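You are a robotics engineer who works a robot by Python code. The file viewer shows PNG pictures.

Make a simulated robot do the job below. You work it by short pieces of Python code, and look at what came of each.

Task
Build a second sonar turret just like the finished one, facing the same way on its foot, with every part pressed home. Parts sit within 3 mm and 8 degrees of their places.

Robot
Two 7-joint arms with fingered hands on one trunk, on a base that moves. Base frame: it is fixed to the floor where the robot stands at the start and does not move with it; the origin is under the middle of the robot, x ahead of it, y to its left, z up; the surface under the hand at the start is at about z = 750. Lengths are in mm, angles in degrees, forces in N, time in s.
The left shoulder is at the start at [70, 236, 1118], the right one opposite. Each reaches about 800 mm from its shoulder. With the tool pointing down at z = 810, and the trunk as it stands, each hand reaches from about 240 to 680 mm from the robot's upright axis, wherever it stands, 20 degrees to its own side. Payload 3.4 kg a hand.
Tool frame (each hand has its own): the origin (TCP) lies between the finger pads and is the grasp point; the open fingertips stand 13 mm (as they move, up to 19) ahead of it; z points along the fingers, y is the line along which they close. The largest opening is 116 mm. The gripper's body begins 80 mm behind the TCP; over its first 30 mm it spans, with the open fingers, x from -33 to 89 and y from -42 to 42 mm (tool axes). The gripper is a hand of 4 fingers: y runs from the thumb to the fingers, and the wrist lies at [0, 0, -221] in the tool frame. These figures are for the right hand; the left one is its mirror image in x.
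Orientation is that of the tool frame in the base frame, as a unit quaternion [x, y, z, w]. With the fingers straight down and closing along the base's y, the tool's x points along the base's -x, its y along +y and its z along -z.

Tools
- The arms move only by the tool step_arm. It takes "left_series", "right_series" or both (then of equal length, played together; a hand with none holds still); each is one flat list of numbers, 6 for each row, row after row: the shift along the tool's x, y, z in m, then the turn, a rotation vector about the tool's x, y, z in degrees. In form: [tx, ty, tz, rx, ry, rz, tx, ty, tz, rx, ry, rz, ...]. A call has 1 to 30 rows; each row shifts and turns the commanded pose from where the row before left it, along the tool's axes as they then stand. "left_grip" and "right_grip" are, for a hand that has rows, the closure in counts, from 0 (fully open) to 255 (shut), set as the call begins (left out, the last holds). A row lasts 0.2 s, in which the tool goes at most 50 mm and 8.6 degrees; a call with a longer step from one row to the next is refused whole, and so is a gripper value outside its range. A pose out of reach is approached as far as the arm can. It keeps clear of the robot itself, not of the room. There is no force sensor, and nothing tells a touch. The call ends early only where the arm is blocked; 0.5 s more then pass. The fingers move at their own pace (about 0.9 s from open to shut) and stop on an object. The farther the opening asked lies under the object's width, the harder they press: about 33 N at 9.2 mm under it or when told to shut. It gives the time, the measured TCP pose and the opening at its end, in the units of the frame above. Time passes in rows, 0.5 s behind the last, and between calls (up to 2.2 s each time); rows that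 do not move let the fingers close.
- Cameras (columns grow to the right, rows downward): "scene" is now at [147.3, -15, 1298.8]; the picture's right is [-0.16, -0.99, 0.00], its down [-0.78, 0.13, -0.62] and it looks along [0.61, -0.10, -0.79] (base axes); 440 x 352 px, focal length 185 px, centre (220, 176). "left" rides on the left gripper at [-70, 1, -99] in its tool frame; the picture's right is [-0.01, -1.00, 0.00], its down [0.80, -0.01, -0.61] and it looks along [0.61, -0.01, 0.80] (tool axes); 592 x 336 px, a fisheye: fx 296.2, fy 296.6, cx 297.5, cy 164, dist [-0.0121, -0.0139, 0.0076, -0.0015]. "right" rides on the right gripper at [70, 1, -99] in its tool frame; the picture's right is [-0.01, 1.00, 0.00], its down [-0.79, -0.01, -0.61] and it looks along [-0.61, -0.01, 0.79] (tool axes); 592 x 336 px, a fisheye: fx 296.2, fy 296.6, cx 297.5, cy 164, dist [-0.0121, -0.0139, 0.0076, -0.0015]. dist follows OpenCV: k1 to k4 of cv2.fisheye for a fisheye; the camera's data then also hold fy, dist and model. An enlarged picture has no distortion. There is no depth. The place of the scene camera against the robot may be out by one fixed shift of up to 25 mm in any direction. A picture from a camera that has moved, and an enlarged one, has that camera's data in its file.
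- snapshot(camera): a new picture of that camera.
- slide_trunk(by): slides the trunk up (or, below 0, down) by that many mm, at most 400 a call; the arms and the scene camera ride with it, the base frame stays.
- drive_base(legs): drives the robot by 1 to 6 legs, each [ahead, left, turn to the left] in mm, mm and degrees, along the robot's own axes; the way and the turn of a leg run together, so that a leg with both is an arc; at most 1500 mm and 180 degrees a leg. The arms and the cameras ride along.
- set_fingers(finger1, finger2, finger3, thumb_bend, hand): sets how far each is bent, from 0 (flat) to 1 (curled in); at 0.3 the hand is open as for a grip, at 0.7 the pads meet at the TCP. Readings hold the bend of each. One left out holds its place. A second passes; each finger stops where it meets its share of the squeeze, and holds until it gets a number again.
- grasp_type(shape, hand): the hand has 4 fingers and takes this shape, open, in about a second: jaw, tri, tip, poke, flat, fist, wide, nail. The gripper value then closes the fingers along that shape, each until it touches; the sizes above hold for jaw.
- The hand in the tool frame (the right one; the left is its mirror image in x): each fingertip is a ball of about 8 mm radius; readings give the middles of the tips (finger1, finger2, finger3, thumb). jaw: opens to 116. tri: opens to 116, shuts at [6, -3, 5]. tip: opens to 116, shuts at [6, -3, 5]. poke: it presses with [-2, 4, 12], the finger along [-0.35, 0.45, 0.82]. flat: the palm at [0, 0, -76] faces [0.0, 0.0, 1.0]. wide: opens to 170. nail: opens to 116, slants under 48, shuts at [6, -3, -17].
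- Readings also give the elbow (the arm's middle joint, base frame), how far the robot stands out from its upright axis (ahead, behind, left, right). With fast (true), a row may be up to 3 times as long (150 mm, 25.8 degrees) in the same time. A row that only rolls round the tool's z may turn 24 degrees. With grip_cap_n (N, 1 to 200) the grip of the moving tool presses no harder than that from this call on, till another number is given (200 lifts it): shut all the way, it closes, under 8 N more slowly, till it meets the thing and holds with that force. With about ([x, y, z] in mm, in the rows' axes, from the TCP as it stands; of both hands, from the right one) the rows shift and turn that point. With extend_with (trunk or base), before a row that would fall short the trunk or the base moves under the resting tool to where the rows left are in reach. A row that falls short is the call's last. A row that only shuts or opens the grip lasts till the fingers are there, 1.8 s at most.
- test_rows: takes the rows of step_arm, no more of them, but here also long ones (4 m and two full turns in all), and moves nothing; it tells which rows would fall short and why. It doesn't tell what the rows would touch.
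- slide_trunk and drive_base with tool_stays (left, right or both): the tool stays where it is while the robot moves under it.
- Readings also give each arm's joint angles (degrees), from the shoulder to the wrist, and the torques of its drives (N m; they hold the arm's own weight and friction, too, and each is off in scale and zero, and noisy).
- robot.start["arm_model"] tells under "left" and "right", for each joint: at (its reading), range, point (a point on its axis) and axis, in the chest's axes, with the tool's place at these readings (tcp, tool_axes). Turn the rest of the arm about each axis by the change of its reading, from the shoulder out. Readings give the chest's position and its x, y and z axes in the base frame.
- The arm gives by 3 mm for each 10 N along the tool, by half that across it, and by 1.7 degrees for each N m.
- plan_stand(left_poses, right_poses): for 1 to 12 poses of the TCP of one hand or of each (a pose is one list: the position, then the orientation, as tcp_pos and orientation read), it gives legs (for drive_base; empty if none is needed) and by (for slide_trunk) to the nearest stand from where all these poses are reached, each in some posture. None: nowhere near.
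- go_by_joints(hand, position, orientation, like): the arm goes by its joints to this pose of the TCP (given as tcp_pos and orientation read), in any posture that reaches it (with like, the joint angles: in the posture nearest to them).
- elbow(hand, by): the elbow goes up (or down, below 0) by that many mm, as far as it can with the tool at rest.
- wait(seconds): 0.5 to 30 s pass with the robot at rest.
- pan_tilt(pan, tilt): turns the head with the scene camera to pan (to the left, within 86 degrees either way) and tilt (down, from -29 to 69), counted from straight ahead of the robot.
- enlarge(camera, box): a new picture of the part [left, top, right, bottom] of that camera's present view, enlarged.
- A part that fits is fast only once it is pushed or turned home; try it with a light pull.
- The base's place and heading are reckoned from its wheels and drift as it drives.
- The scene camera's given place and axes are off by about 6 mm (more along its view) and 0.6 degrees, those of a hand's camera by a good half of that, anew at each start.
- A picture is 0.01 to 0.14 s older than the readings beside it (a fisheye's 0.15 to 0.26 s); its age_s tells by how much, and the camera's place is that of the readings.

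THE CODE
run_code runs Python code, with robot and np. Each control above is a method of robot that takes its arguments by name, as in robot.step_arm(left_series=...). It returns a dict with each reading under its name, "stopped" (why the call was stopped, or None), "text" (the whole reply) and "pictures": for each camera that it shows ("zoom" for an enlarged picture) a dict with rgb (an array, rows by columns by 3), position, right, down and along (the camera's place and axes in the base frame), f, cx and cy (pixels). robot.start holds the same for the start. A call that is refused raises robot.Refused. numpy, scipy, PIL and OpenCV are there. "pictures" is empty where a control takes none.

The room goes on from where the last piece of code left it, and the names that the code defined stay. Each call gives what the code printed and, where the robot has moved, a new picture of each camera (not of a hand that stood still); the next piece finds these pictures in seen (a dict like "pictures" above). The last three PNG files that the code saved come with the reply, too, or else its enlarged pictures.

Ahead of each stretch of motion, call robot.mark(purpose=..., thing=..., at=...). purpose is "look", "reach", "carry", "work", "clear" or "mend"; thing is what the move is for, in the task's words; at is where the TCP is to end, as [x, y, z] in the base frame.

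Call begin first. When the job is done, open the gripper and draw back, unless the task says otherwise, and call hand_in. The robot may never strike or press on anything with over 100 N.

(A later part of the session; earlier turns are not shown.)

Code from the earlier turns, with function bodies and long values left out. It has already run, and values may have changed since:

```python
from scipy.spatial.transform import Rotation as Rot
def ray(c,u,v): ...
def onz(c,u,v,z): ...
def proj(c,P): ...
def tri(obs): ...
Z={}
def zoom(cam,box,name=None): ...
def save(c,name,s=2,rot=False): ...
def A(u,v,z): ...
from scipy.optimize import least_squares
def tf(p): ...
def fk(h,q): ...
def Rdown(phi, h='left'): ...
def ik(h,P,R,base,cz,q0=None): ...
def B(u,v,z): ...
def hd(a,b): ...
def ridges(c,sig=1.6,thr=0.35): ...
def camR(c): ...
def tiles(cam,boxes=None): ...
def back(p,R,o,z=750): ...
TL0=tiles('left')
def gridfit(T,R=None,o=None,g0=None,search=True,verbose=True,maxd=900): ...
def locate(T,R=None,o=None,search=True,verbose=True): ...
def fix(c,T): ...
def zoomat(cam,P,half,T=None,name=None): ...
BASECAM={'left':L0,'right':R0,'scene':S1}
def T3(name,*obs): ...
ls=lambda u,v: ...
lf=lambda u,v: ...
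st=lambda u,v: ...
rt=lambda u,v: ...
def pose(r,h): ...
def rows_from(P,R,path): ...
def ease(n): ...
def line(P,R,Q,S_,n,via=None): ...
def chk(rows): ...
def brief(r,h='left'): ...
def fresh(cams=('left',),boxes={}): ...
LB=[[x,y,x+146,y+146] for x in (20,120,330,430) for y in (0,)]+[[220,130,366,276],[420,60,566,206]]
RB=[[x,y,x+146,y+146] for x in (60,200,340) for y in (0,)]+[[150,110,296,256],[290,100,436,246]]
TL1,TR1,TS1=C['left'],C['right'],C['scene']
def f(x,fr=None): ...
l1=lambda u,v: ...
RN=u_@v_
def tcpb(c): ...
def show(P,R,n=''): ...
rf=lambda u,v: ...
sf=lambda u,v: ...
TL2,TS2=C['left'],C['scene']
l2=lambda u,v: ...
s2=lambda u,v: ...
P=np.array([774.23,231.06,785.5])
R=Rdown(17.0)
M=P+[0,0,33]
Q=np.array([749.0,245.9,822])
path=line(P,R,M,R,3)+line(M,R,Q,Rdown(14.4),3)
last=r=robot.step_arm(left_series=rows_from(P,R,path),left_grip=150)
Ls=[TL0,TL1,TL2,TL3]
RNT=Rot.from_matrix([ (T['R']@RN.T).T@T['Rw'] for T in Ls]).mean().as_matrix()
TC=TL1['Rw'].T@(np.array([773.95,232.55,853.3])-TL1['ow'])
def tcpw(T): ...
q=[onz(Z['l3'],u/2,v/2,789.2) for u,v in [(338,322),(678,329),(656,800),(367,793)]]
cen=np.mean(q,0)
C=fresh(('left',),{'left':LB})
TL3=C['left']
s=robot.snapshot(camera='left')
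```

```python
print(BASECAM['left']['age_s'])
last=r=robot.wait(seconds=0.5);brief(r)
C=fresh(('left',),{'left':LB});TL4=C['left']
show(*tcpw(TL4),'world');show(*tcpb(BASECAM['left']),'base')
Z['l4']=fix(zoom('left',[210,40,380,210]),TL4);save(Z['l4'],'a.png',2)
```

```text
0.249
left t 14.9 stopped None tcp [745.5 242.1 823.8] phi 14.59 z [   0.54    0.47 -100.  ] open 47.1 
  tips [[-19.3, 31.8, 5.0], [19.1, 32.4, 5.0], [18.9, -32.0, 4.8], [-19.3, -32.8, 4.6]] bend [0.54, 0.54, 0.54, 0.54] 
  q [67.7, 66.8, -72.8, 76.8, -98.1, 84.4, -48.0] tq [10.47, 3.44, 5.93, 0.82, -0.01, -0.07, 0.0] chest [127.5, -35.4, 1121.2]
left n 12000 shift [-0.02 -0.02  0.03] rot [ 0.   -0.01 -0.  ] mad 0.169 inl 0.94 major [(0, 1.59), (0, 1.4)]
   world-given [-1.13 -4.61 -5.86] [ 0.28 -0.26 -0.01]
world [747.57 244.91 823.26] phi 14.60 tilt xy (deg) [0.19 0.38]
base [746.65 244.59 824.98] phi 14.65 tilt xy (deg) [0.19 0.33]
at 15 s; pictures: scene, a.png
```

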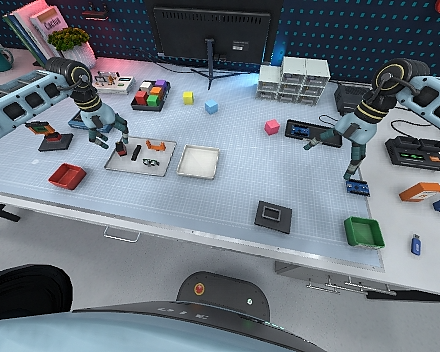

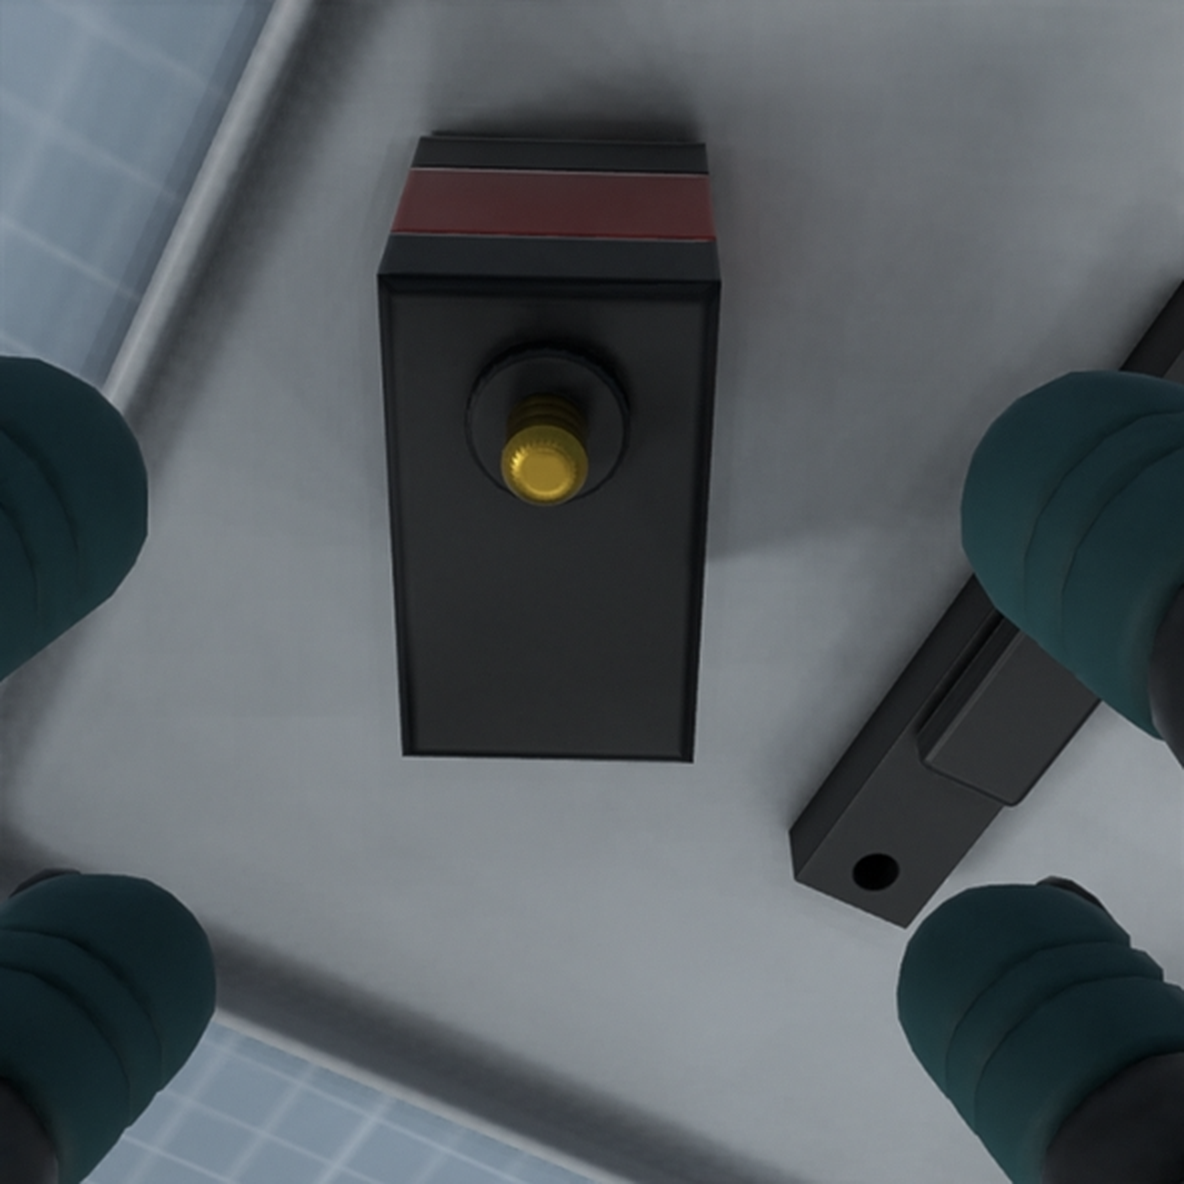

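```python
RNT=Rot.from_matrix([ (T['R']@RN.T).T@T['Rw'] for T in (TL0,TL1,TL2,TL4)]).mean().as_matrix()
q=[onz(Z['l4'],u/2,v/2,789.2) for u,v in [(377,274),(721,281),(694,763),(402,756)]]
cen=np.mean(q,0);print(cen,hd(q[3],q[0]),hd(q[2],q[1]))
def go(path,P,R,grip=None,hold=2,**kw):
    global last
    rows=rows_from(P,R,path)+[0.0]*6*hold
    a=dict(left_series=rows,**kw)
    if grip is not None: a['left_grip']=int(grip)
    last=robot.step_arm(**a);brief(last);return last
P,R=tcpw(TL4)
robot.mark(purpose='reach',thing='servo',at=[748,246,787])
go(line(P,R,np.array([cen[0],cen[1],785.5]),Rdown(14.0),5),P,R)
C=fresh(('left','scene'),{'left':LB});TL5,TS5=C['left'],C['scene']
show(*tcpw(TL5),'world')
Z['l5']=fix(zoom('left',[200,60,390,250]),TL5);save(Z['l5'],'a.png',2)
save(zoomat('scene',[749,246,790],25,TS5,'s5'),'b.png',2.5)
```

```text
[748.67 246.65 789.2 ] (13.8, 40.0) (14.0, 40.1)
left t 16.4 stopped None tcp [749.1 246.  785.8] phi 13.67 z [   0.07   -0.6  -100.  ] open 47.1 
  tips [[-19.3, 31.8, 5.0], [19.1, 32.4, 5.0], [18.9, -32.0, 4.8], [-19.3, -32.8, 4.6]] bend [0.54, 0.54, 0.54, 0.54] 
  q [64.2, 64.7, -73.7, 72.7, -97.9, 79.6, -51.0] tq [9.67, 4.53, 5.45, 1.1, 0.02, -0.11, -0.05] chest [127.6, -35.5, 1121.2]
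left n 12000 shift [-0.   -0.01  0.02] rot [ 0.01 -0.01 -0.  ] mad 0.173 inl 0.94 major [(0, 1.72), (0, 1.42)]
   world-given [-1.96 -4.76 -4.19] [ 0.35 -0.1   0.15]
scene n 12000 shift [-0.02  0.02 -0.04] rot [-0. -0. -0.] mad 0.165 inl 0.91 major [(0, 1.85), (0, 1.61)]
   world-given [ 6.41 -3.98 -3.28] [ 0.35 -0.39 -0.16]
world [749.08 247.25 787.31] phi 13.80 tilt xy (deg) [-0.2  -0.17]
at 16 s; pictures: scene, left, a.png, b.png
```

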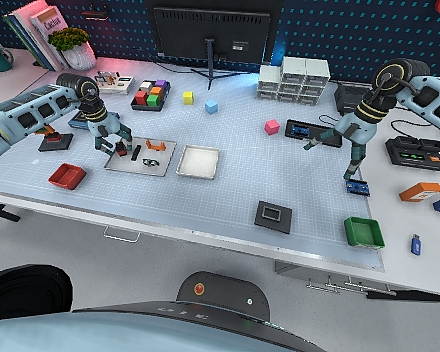

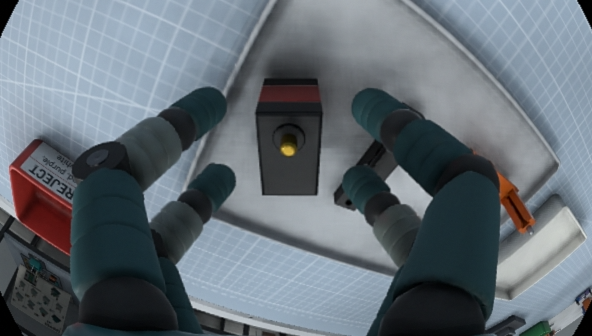

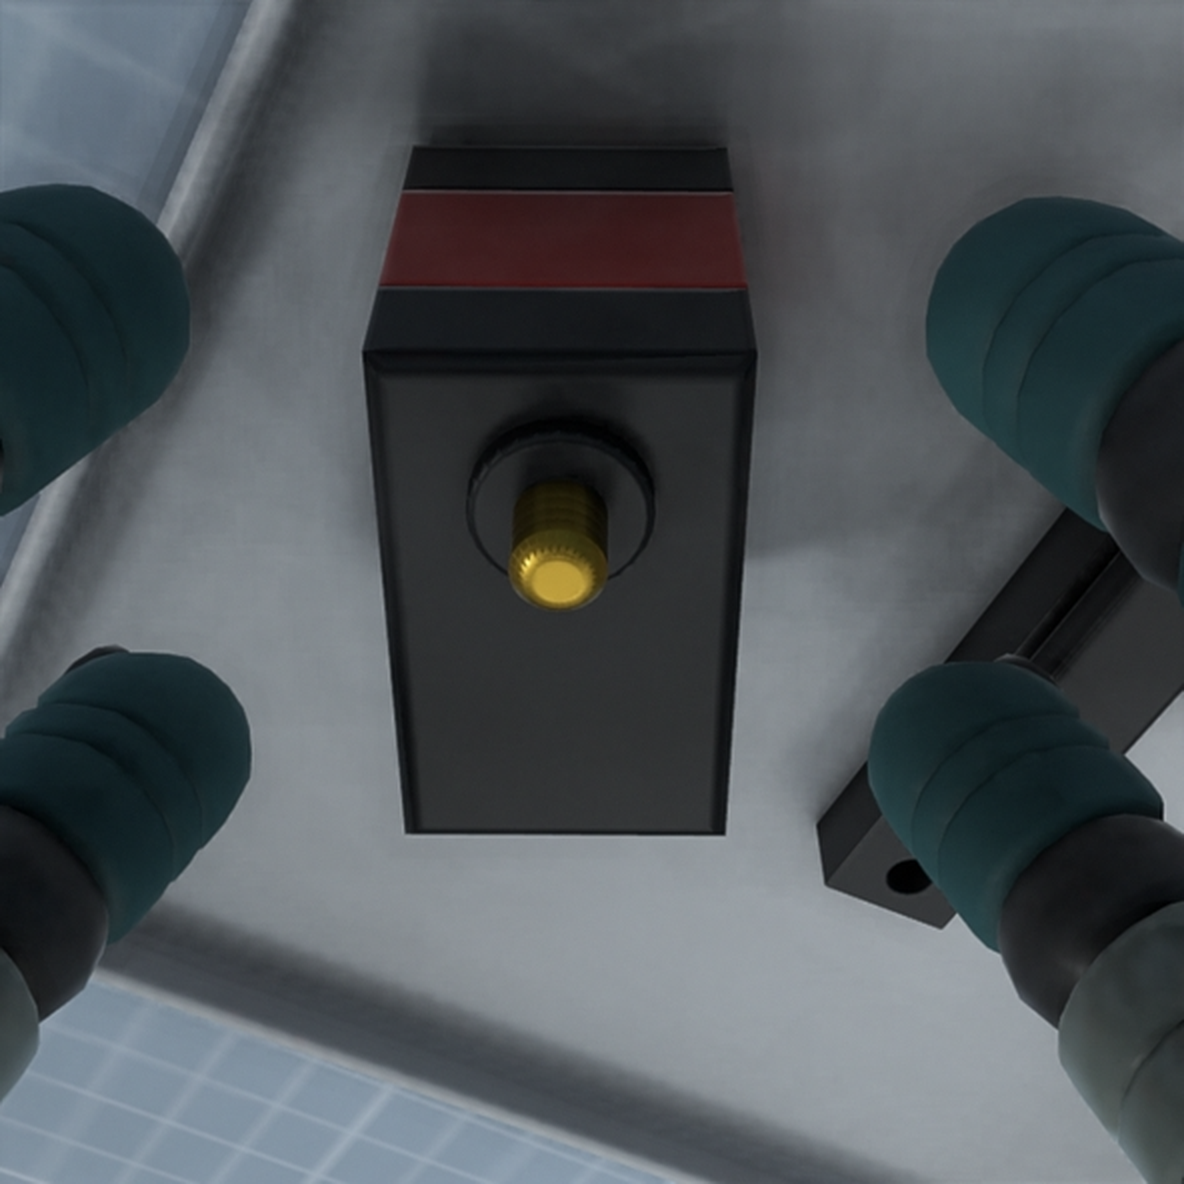

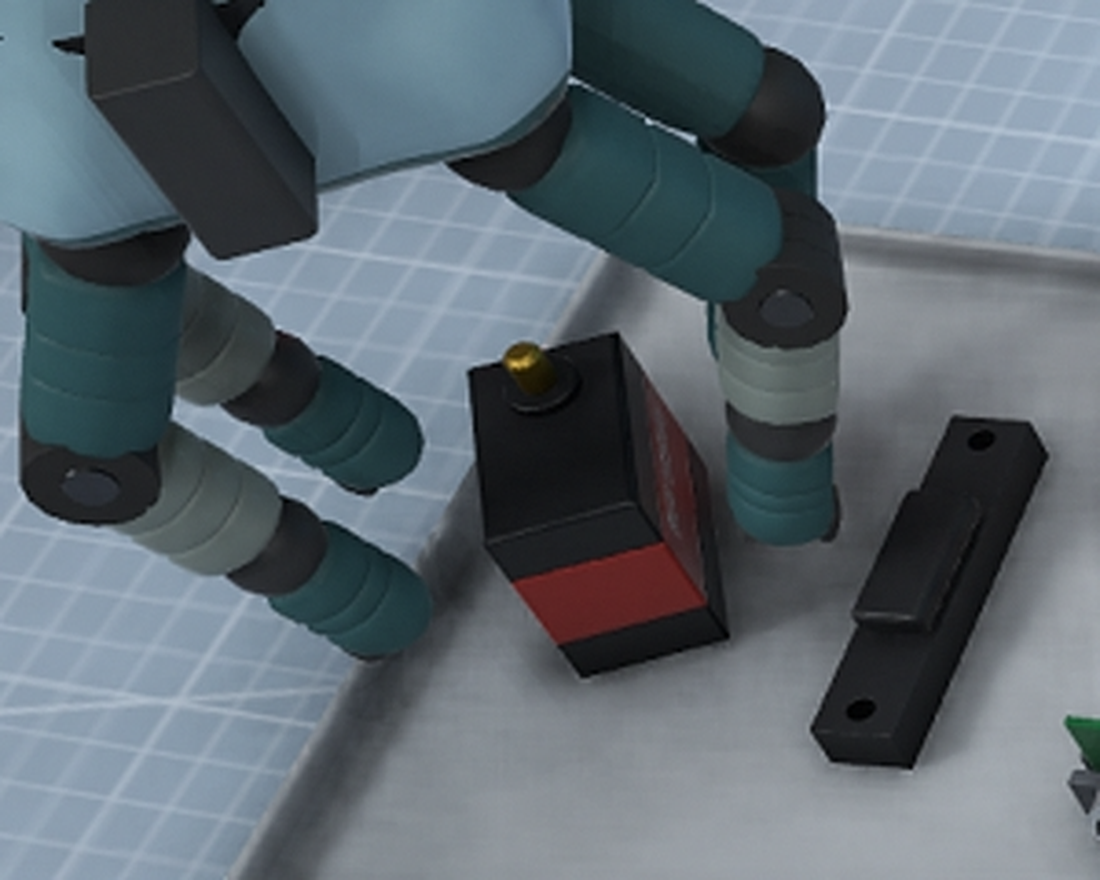

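```python
sil2={(-19,1):[('l5',2,[(55,184),(95,186),(135,207),(165,238),(190,290),(190,330),(178,368)]),('s5',2.5,[(405,405),(420,425),(424,445),(415,470),(395,486)])],
(19,1):[('l5',2,[(180,655),(215,672),(240,708),(251,735),(250,770),(230,808)]),('s5',2.5,[(412,572),(428,592),(431,615),(421,638),(400,654)])],
(-19,-1):[('l5',2,[(1060,196),(1020,203),(970,233),(940,275),(926,320),(935,370)])],
(19,-1):[('l5',2,[(935,662),(900,680),(877,715),(868,752),(875,785)]),('s5',2.5,[(727,495),(735,522),(755,539),(785,545),(810,540)])]}
P,R=tcpw(TL5)
def f(x):
    out=[]
    for (tx,sy),L_ in sil2.items():
        Cc=x[:3]+R@[tx,sy*x[4],5]
        for n,s,pts in L_:
            for u,v in pts:
                o,d=ray(Z[n],u/s,v/s);out.append(np.linalg.norm(np.cross(Cc-o,d))-x[3])
    return np.array(out)
s=least_squares(f,np.r_[P,7.5,32]);print(s.x,s.fun.std(),'vs',P,'tool diff',R.T@(s.x[:3]-P),'servo in tool',R.T@(cen-s.x[:3]))
```

```text
[748.57 246.98 786.05   7.52  31.44] 0.36915979635643037 vs [749.08 247.25 787.31] tool diff [ 0.56 -0.14  1.26] servo in tool [-0.01 -0.35 -3.14]
at 16 s; pictures: none, as the robot has not moved
```

```python
TC=TL5['Rw'].T@(np.array([748.7,247.02,786.3])-TL5['ow']);print(TC)
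last=r=robot.step_arm(left_series=[0.0]*18,left_grip=255,grip_cap_n=25);brief(r)
Z['l6']=fix(zoom('left',[200,60,390,250]),TL5);save(Z['l6'],'a.png',2)
save(zoomat('scene',[749,246,790],25,TS5,'s6'),'b.png',2.5)
```

```text
[ -3.41  -4.06 117.01]
left t 18.4 stopped None tcp [749.  245.9 785.6] phi 13.67 z [   0.07   -0.6  -100.  ] open 19.3 
  tips [[-19.3, 17.9, 4.7], [18.2, 16.9, 4.1], [18.9, -17.1, 4.7], [-19.0, -17.1, 4.3]] bend [0.64, 0.64, 0.64, 0.63] 
  q [64.1, 64.7, -73.8, 72.7, -98.0, 79.6, -51.0] tq [10.63, 4.85, 5.84, 0.87, 0.07, -0.05, -0.08] chest [127.6, -35.4, 1121.2]
at 18 s; pictures: scene, left, a.png, b.png
```

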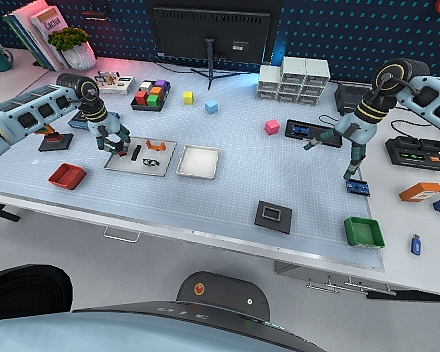

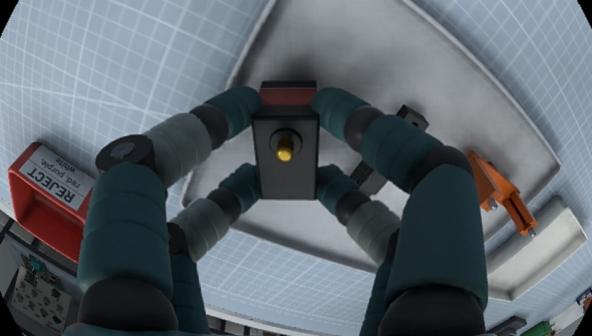

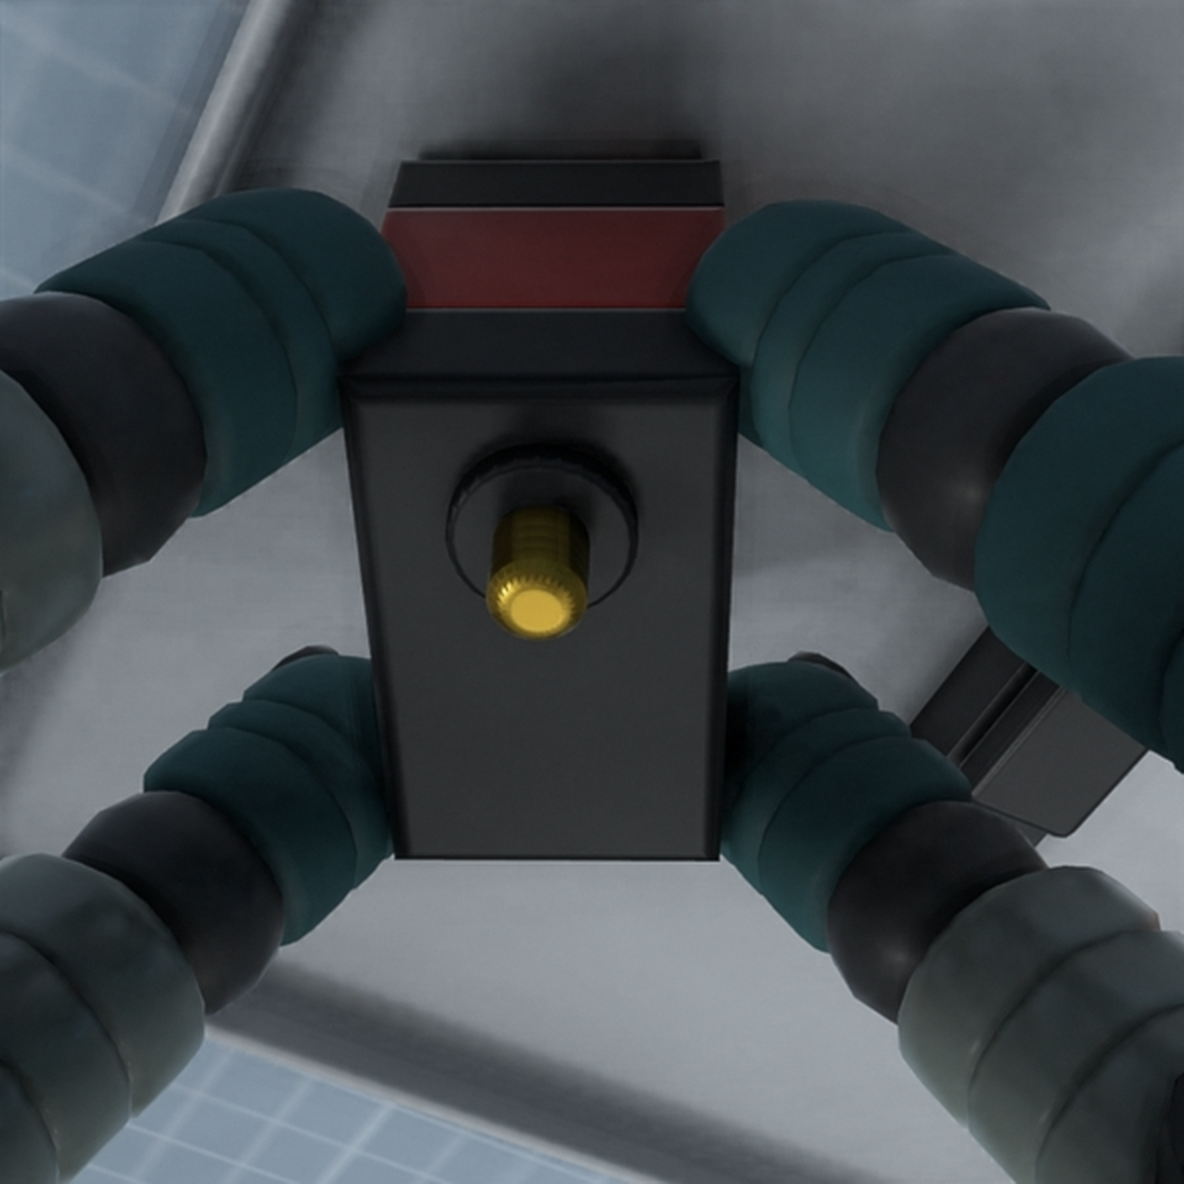

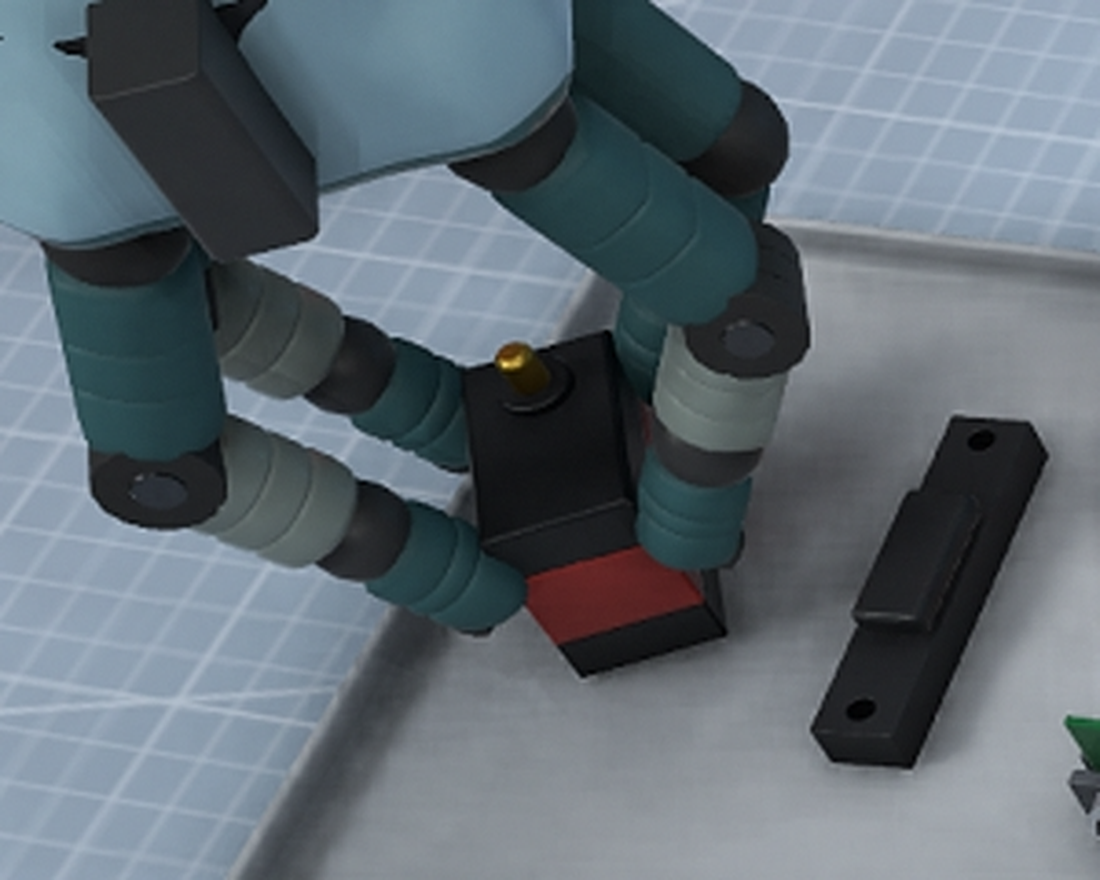

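```python
SOCK=np.array([443.55,-230.3,777.9]);PH=-113.7
P,R=tcpw(TL5)
def carry(P,R,Q,S_,n,up=28,via_z=905,nup=3):
    M=P+[0,0,up]
    path=[(P+[0,0,up*s],R) for s in (np.arange(1,nup+1)/nup)**1.5]
    return path+line(M,R,Q,S_,n,via=[[M[0],M[1],via_z],[Q[0],Q[1],via_z]])
Q=SOCK+[0,0,47]
path=carry(P,R,Q,Rdown(PH),23)
rows=rows_from(P,R,path);print(chk(rows));t=robot.test_rows(left_series=rows)['text'];print(t)
if 'every row is in reach' in t and chk(rows)[1]<50:
    robot.mark(purpose='carry',thing='servo',at=[float(x) for x in Q])
    go(path,P,R)
```

```text
(26, np.float64(48.9), np.float64(7.3))
every row is in reach
left fingertips at the last pose, as now bent (base frame): [[451.0, -256.0, 819.0], [466.0, -220.0, 820.0], [435.0, -207.0, 820.0], [420.0, -242.0, 820.0]]
left t 25.0 stopped None tcp [ 442.1 -231.   824.1] phi -113.51 z [   0.06    0.28 -100.  ] open 19.4 
  tips [[-19.6, 17.0, 5.2], [18.2, 16.9, 4.1], [18.9, -17.1, 4.7], [-19.0, -17.1, 4.3]] bend [0.64, 0.64, 0.64, 0.63] 
  q [76.6, 2.0, -89.6, 93.0, -103.4, 90.6, -94.3] tq [11.15, -0.29, 6.14, 1.81, 0.08, -0.09, -0.07] chest [127.4, -36.7, 1114.3]
at 25 s; pictures: scene, left
```

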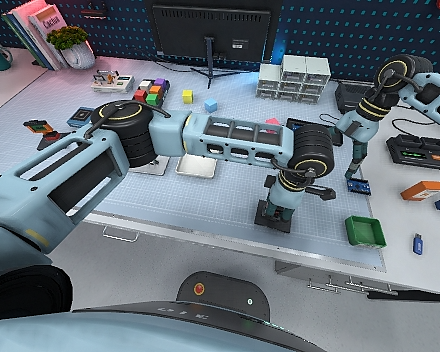

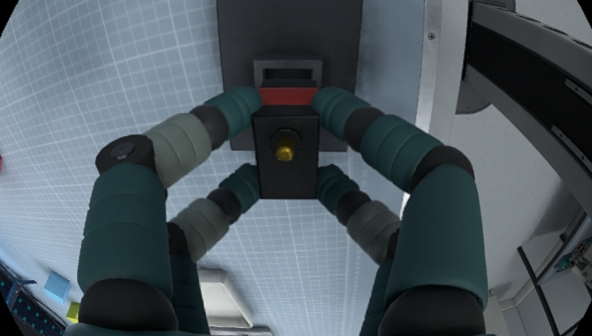

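```python
LB2=[[x,y,x+146,y+146] for x,y in [(10,10),(90,0),(10,140),(200,185),(270,185),(330,0)]]
C=fresh(('left','right'),{'left':LB2,'right':RB});TL7,TR7=C['left'],C['right']
show(*tcpw(TL7),'world')
Z['l7']=fix(zoom('left',[212,50,368,206]),TL7);save(Z['l7'],'a.png',2)
save(zoomat('right',[443,-230,800],50,TR7,'r7'),'b.png',2)
```

```text
left n 12000 shift [-0.01  0.02 -0.02] rot [-0.   -0.01  0.  ] mad 0.151 inl 0.93 major [(0, 1.72), (0, 1.69)]
   world-given [-2.37  5.53 -6.08] [-0.35 -0.17  0.07]
right n 12000 shift [ 0.03  0.02 -0.01] rot [-0.  0.  0.] mad 0.163 inl 0.95 major [(0, 1.68), (0, 1.5)]
   world-given [-2.78  2.5  -3.05] [ 0.08  0.26 -0.01]
world [ 441.61 -230.52  823.3 ] phi -113.44 tilt xy (deg) [0.13 0.19]
at 25 s; pictures: a.png, b.png
```

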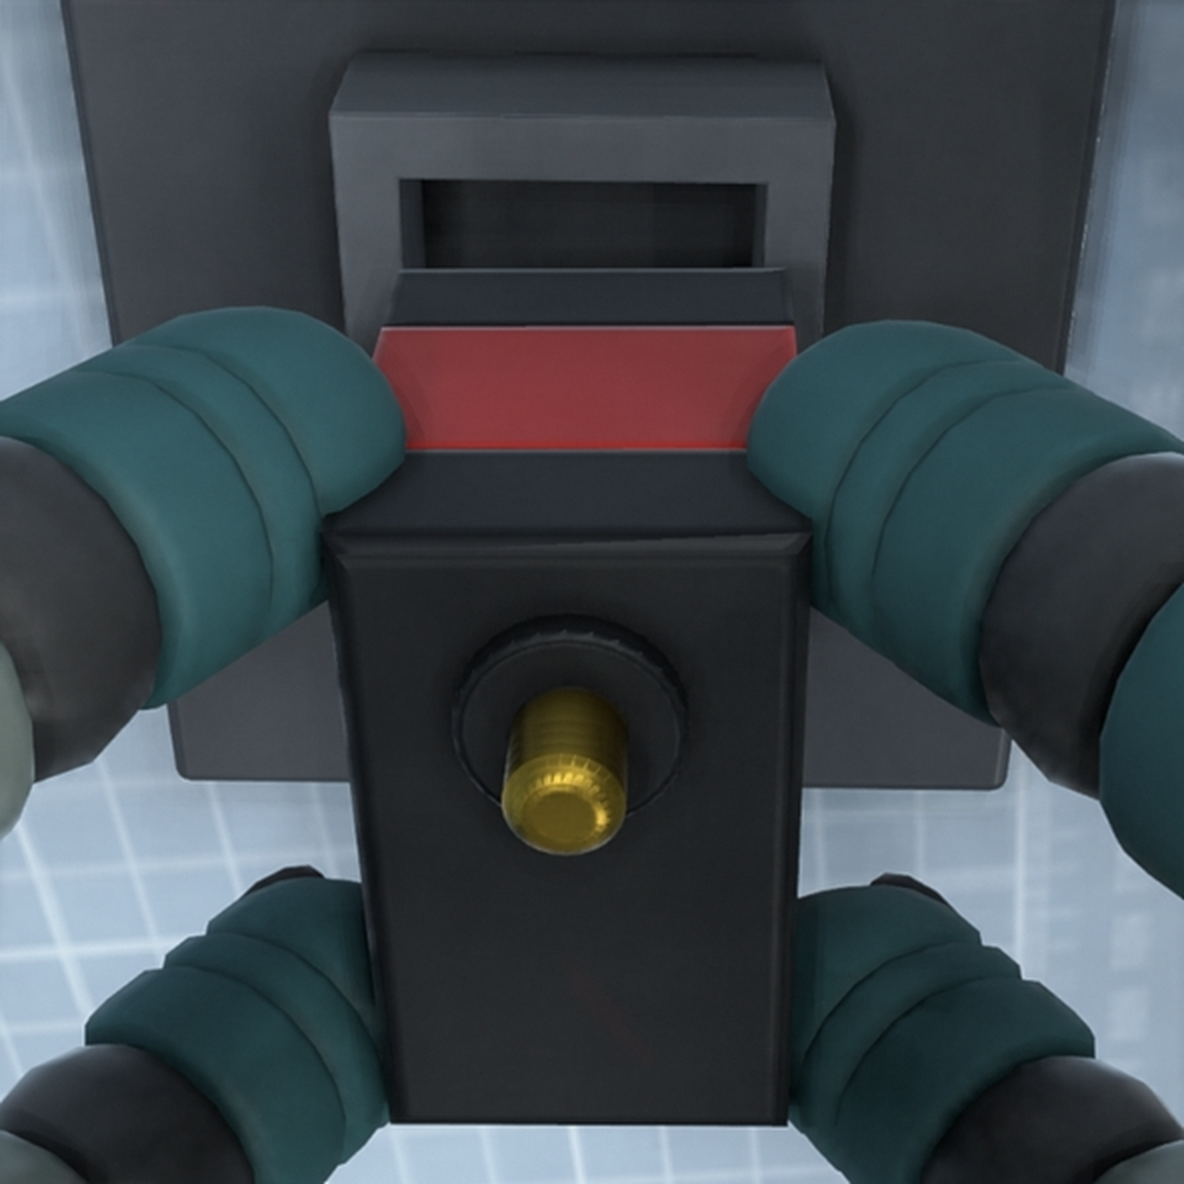

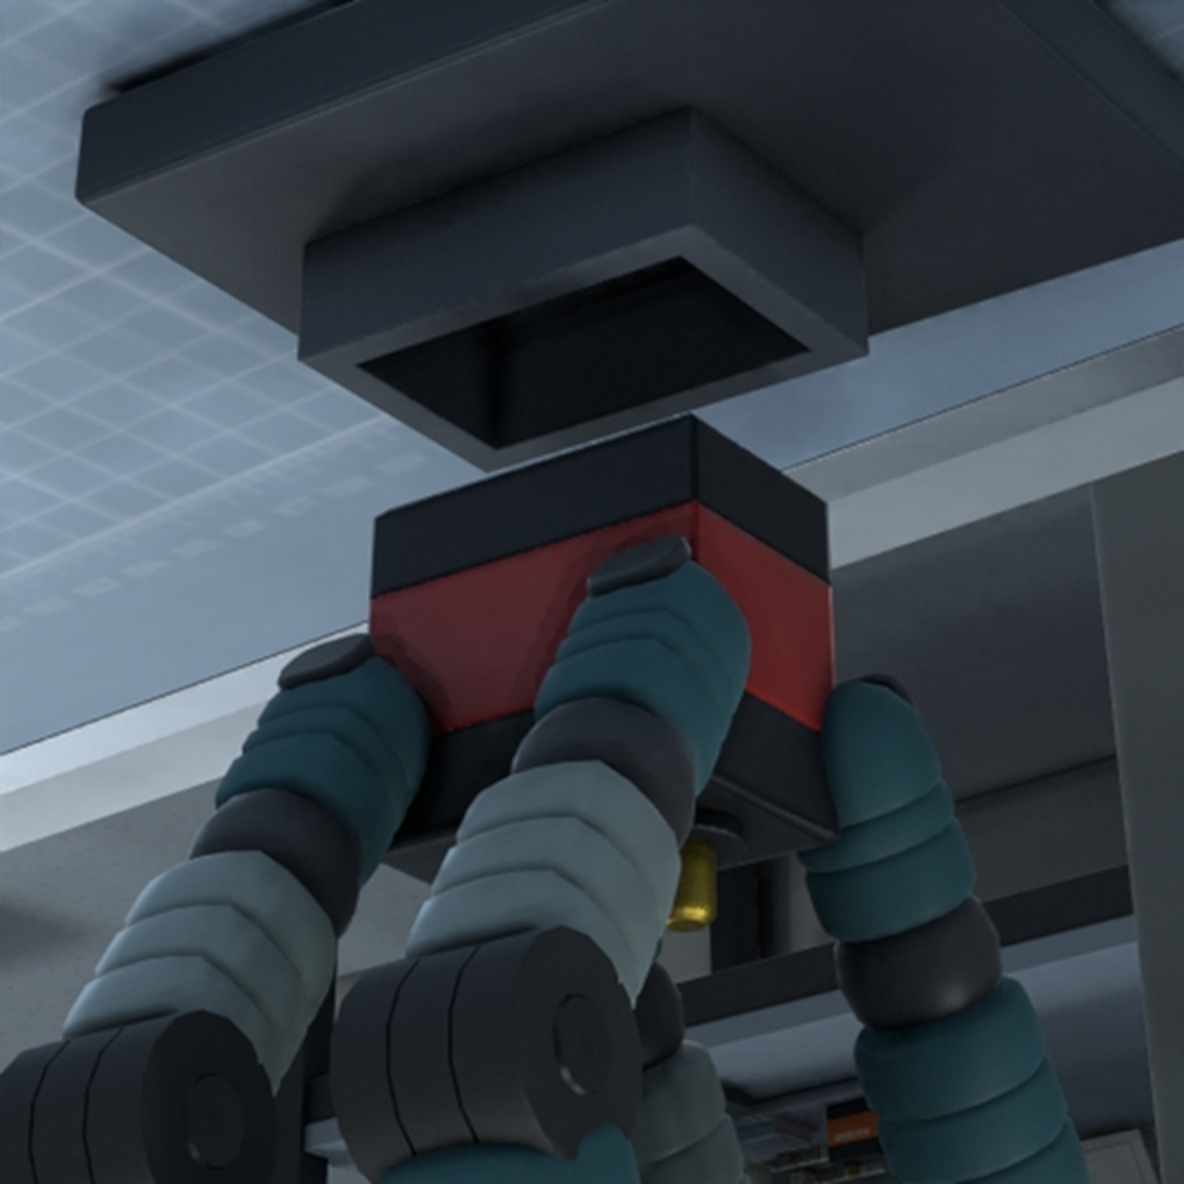

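```python
def Rz(a): return Rot.from_euler('z',a,degrees=True).as_matrix()
def fitpose(obs,x0,extra=(),flat=False,name=''):
    # obs: (picture,scale,u,v,model point or function of extras); x0=(x,y,z,yaw)
    def T_(x): return x[:3],Rot.from_rotvec(np.radians([x[4],x[5],0])*(0 if flat else 1)).as_matrix()@Rz(x[3])
    rays=[ray(Z[n],u/s,v/s) for n,s,u,v,m in obs]
    def f(x):
        t,R=T_(x);out=[]
        for (o,d),ob in zip(rays,obs):
            m=ob[4](x[6:]) if callable(ob[4]) else ob[4]
            out+=list(np.cross(t+R@np.array(m,float)-o,d))
        return np.r_[out,x[4:6]*1e-3]
    s=least_squares(f,np.r_[x0,0,0,extra],loss='soft_l1',f_scale=.2);t,R=T_(s.x)
    e=np.linalg.norm(s.fun[:-2].reshape(-1,3),axis=1)
    print(name,'pos',t,'yaw %.2f'%s.x[3],'up xy(deg)',np.degrees(R[:2,2]),'extra',s.x[6:],'\n   err',e);return t,R
L_=lambda n:(lambda u,v,m:(n,2,u,v,m))
l,r_=L_('l7'),L_('r7')
bot=lambda a,b:(lambda e:(20*a,12*b,e[0]));red=lambda a,b:(lambda e:(20*a,12*b,e[1]))
obs=[l(322,522,(20,12,35.2)),l(813,522,(20,-12,35.2)),l(389,1123,(-20,12,35.2)),l(788,1126,(-20,-12,35.2)),l(400,269,bot(1,1)),l(785,269,bot(1,-1)),l(383,325,red(1,1)),l(796,325,red(1,-1)),l(563,818,(10,0,44.5)),
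r_(692,413,bot(1,1)),r_(375,517,bot(-1,1)),r_(827,504,bot(1,-1)),r_(696,501,red(1,1)),r_(371,599,red(-1,1)),r_(832,586,red(1,-1)),r_(838,839,(20,-12,35.2)),r_(688,922,(10,0,44.5))]
sv,svR=fitpose(obs,[443,-230,792,PH],[1,9],name='servo')
i_=lambda a,b:(lambda e:(e[0]*a,e[1]*b,0));o_=lambda a,b:(lambda e:(e[2]*a,e[3]*b,0))
obs=[l(398,179,i_(1,1)),l(768,183,i_(1,-1)),l(329,114,o_(1,1)),l(836,121,o_(1,-1)),r_(682,256,i_(1,1)),r_(357,366,i_(-1,1)),r_(811,349,i_(1,-1)),r_(497,450,i_(-1,-1)),r_(693,223,o_(1,1)),r_(298,357,o_(-1,1)),r_(869,352,o_(1,-1)),r_(487,472,o_(-1,-1))]
sk,skR=fitpose(obs,[443,-230,778,PH],[20.5,12.5,25,17],flat=True,name='socket')
print('offset in socket frame',skR.T@(sv-sk))
F=fix(Z['s2_fin'],TS1);Z['s2_fin']=F
g=lambda u,v:('s2_fin',2.5,u,v);h_=lambda u,v:('l0_fin',1.5,u,v)
T3('fin servo top',g(725,441),h_(131,591));T3('fin servo top',g(778,342),h_(8,503));T3('fin servo top2',g(725,441),h_(240,546));T3('fin servo top2',g(778,342),h_(112,457));T3('fin sock',g(847,555),h_(374,529));T3('fin sock',g(917,411),h_(219,403))
```

```text
servo pos [ 441.67 -230.6   793.74] yaw -112.57 up xy(deg) [ 0.74 -0.24] extra [ 1.06 10.01] 
   err [0.45 0.46 0.17 0.15 0.07 0.26 0.08 0.08 0.33 0.34 0.09 0.25 0.09 0.14 0.06 0.57 0.23]
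socket pos [ 443.51 -230.33  777.86] yaw -113.72 up xy(deg) [0. 0.] extra [20.52 12.5  24.87 16.91] 
   err [0.12 0.12 0.08 0.07 0.21 0.27 0.13 0.2  0.13 0.17 0.24 0.12]
offset in socket frame [ 0.98 -1.57 15.88]
fin servo top [808.59 475.66 814.05] [8.4 8.4]
fin servo top [830.34 474.3  814.64] [8.34 8.34]
fin servo top2 [813.66 479.61 799.44] [0.63 0.63]
fin servo top2 [836.94 479.66 799.84] [0.13 0.13]
fin sock [808.3  474.31 778.49] [0.19 0.19]
fin sock [841.78 473.81 778.49] [0.15 0.15]
at 25 s; pictures: none, as the robot has not moved
```

```python
def toolfor(P,R,t,Rp,t2,Rp2):
    D=Rp2@Rp.T;return t2+D@(P-t),D@R
P,R=tcpw(TL7)
INH=(R.T@(sv-P),R.T@svR)
Q,S_=toolfor(P,R,sv,svR,np.array([443.52,-230.32,780.0]),Rz(-113.72));show(Q,S_)
robot.mark(purpose='carry',thing='servo',at=[float(x) for x in Q])
go(line(P,R,Q,S_,4),P,R)
C=fresh(('left',),{'left':LB2});TL8=C['left']
P,R=tcpw(TL8);show(P,R,'world');print('servo by hand',P+R@INH[0],Rot.from_matrix(R@INH[1]).as_euler('xyz',degrees=True))
Z['l8']=fix(zoom('left',[212,50,368,206]),TL8);save(Z['l8'],'a.png',2)
save(zoomat('right',[443,-230,790],50,TR7,'r8'),'b.png',2)
```

```text
[ 443.08 -230.11  809.56] phi -114.59 tilt xy (deg) [ 0.86 -0.07]
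left t 26.3 stopped None tcp [ 444.5 -230.6  810.3] phi -114.65 z [  1.93  -0.42 -99.98] open 19.8 
  tips [[-18.6, 16.5, 4.6], [18.3, 16.4, 3.9], [18.9, -17.1, 4.7], [-19.0, -17.1, 4.3]] bend [0.64, 0.64, 0.64, 0.63] 
  q [75.9, 2.1, -91.4, 93.0, -105.5, 89.0, -95.2] tq [10.78, -0.83, 6.11, 1.71, 0.03, -0.12, -0.01] chest [127.4, -36.8, 1114.3]
left n 12000 shift [ 0.  0. -0.] rot [-0. -0.  0.] mad 0.153 inl 0.94 major [(0, 1.76), (0, 1.62)]
   world-given [-1.77  5.35 -5.34] [-0.43 -0.16  0.07]
world [ 444.07 -229.27  810.31] phi -114.63 tilt xy (deg) [ 1.22 -0.14]
servo by hand [ 444.69 -229.52  780.76] [   0.35    0.08 -113.76]
at 26 s; pictures: scene, left, a.png, b.png
```

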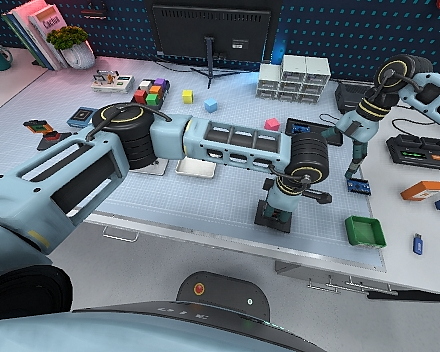

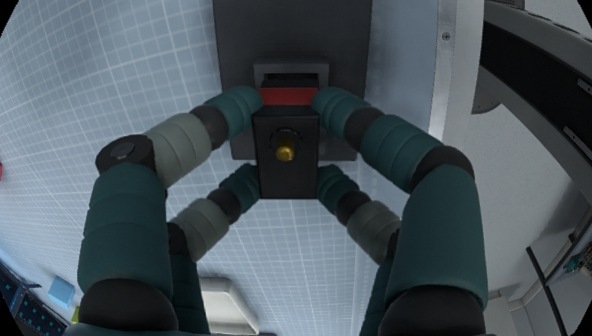

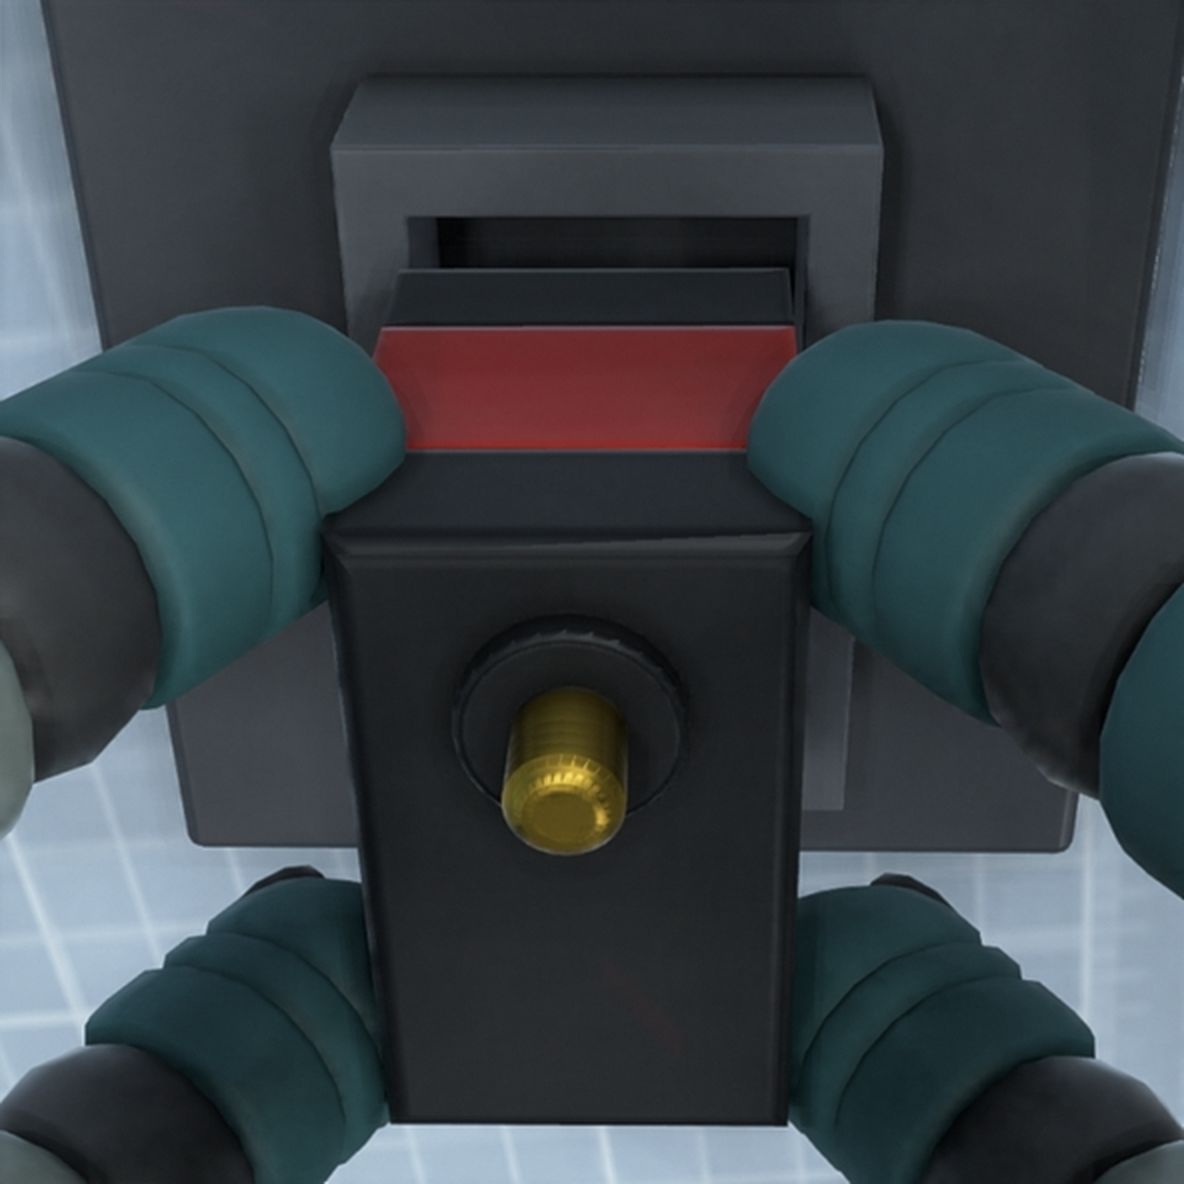

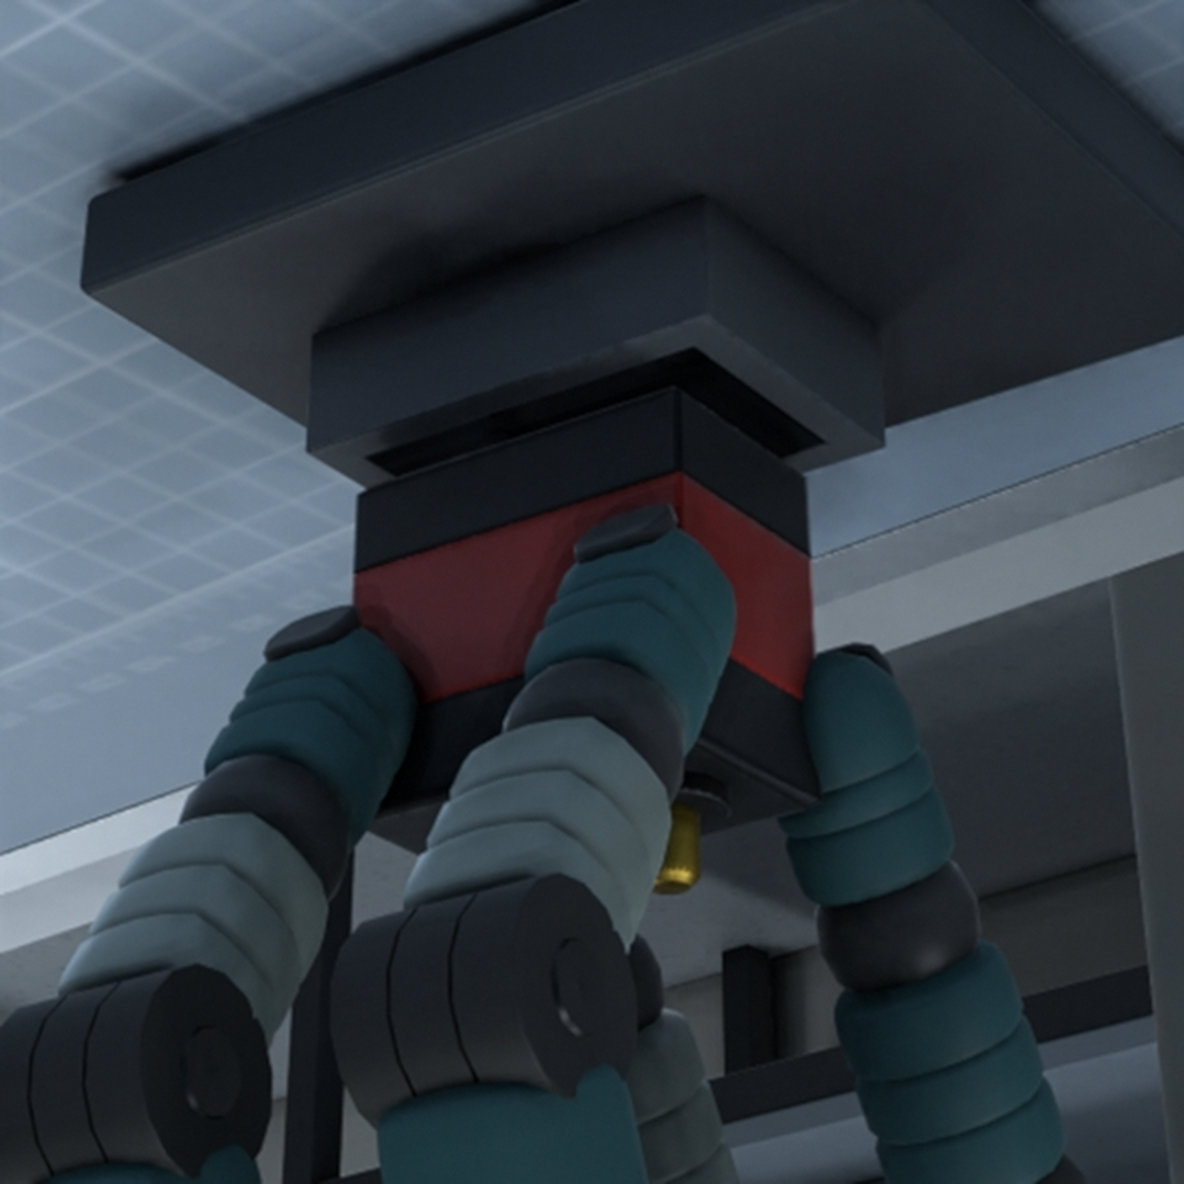

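```python
def part(T,INH=None):
    INH=globals()['INH'] if INH is None else INH
    P,R=tcpw(T);t,Rp=P+R@INH[0],R@INH[1]
    print('part',t,'yaw %.2f'%np.degrees(np.arctan2(Rp[1,0],Rp[0,0])),'up',np.degrees(Rp[:2,2]),' tcp',P);return P,R,t,Rp
P,R,t,Rp=part(TL8)
Q,S_=toolfor(P,R,t,Rp,np.array([443.52,-230.32,778.3]),Rp)
go(line(P,R,Q,S_,2),P,R)
C=fresh(('left',),{'left':LB2});TL9=C['left'];part(TL9)
Z['l9']=fix(zoom('left',[212,50,368,206]),TL9);save(Z['l9'],'a.png',1.5)
save(zoomat('right',[443,-230,790],50,TR7,'r9'),'b.png',2)
```

```text
part [ 444.69 -229.52  780.76] yaw -113.76 up [-0.35  0.07]  tcp [ 444.07 -229.27  810.31]
left t 27.2 stopped None tcp [ 442.8 -233.   808.1] phi -114.65 z [  1.93  -0.42 -99.98] open 19.8 
  tips [[-18.6, 16.5, 4.6], [18.3, 16.4, 3.9], [18.9, -17.1, 4.7], [-19.0, -17.1, 4.3]] bend [0.64, 0.64, 0.64, 0.63] 
  q [75.7, 1.8, -91.7, 92.6, -105.7, 88.7, -95.2] tq [10.59, -0.64, 5.69, 1.8, -0.03, -0.12, 0.01] chest [127.4, -36.8, 1114.3]
left n 12000 shift [-0.01 -0.02 -0.01] rot [ 0. -0.  0.] mad 0.151 inl 0.94 major [(0, 1.78), (0, 1.61)]
   world-given [-1.19  5.15 -5.95] [-0.33 -0.17  0.01]
part [ 444.4  -230.37  777.95] yaw -113.79 up [-0.4   0.09]  tcp [ 443.76 -230.12  807.5 ]
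at 27 s; pictures: scene, a.png, b.png
```

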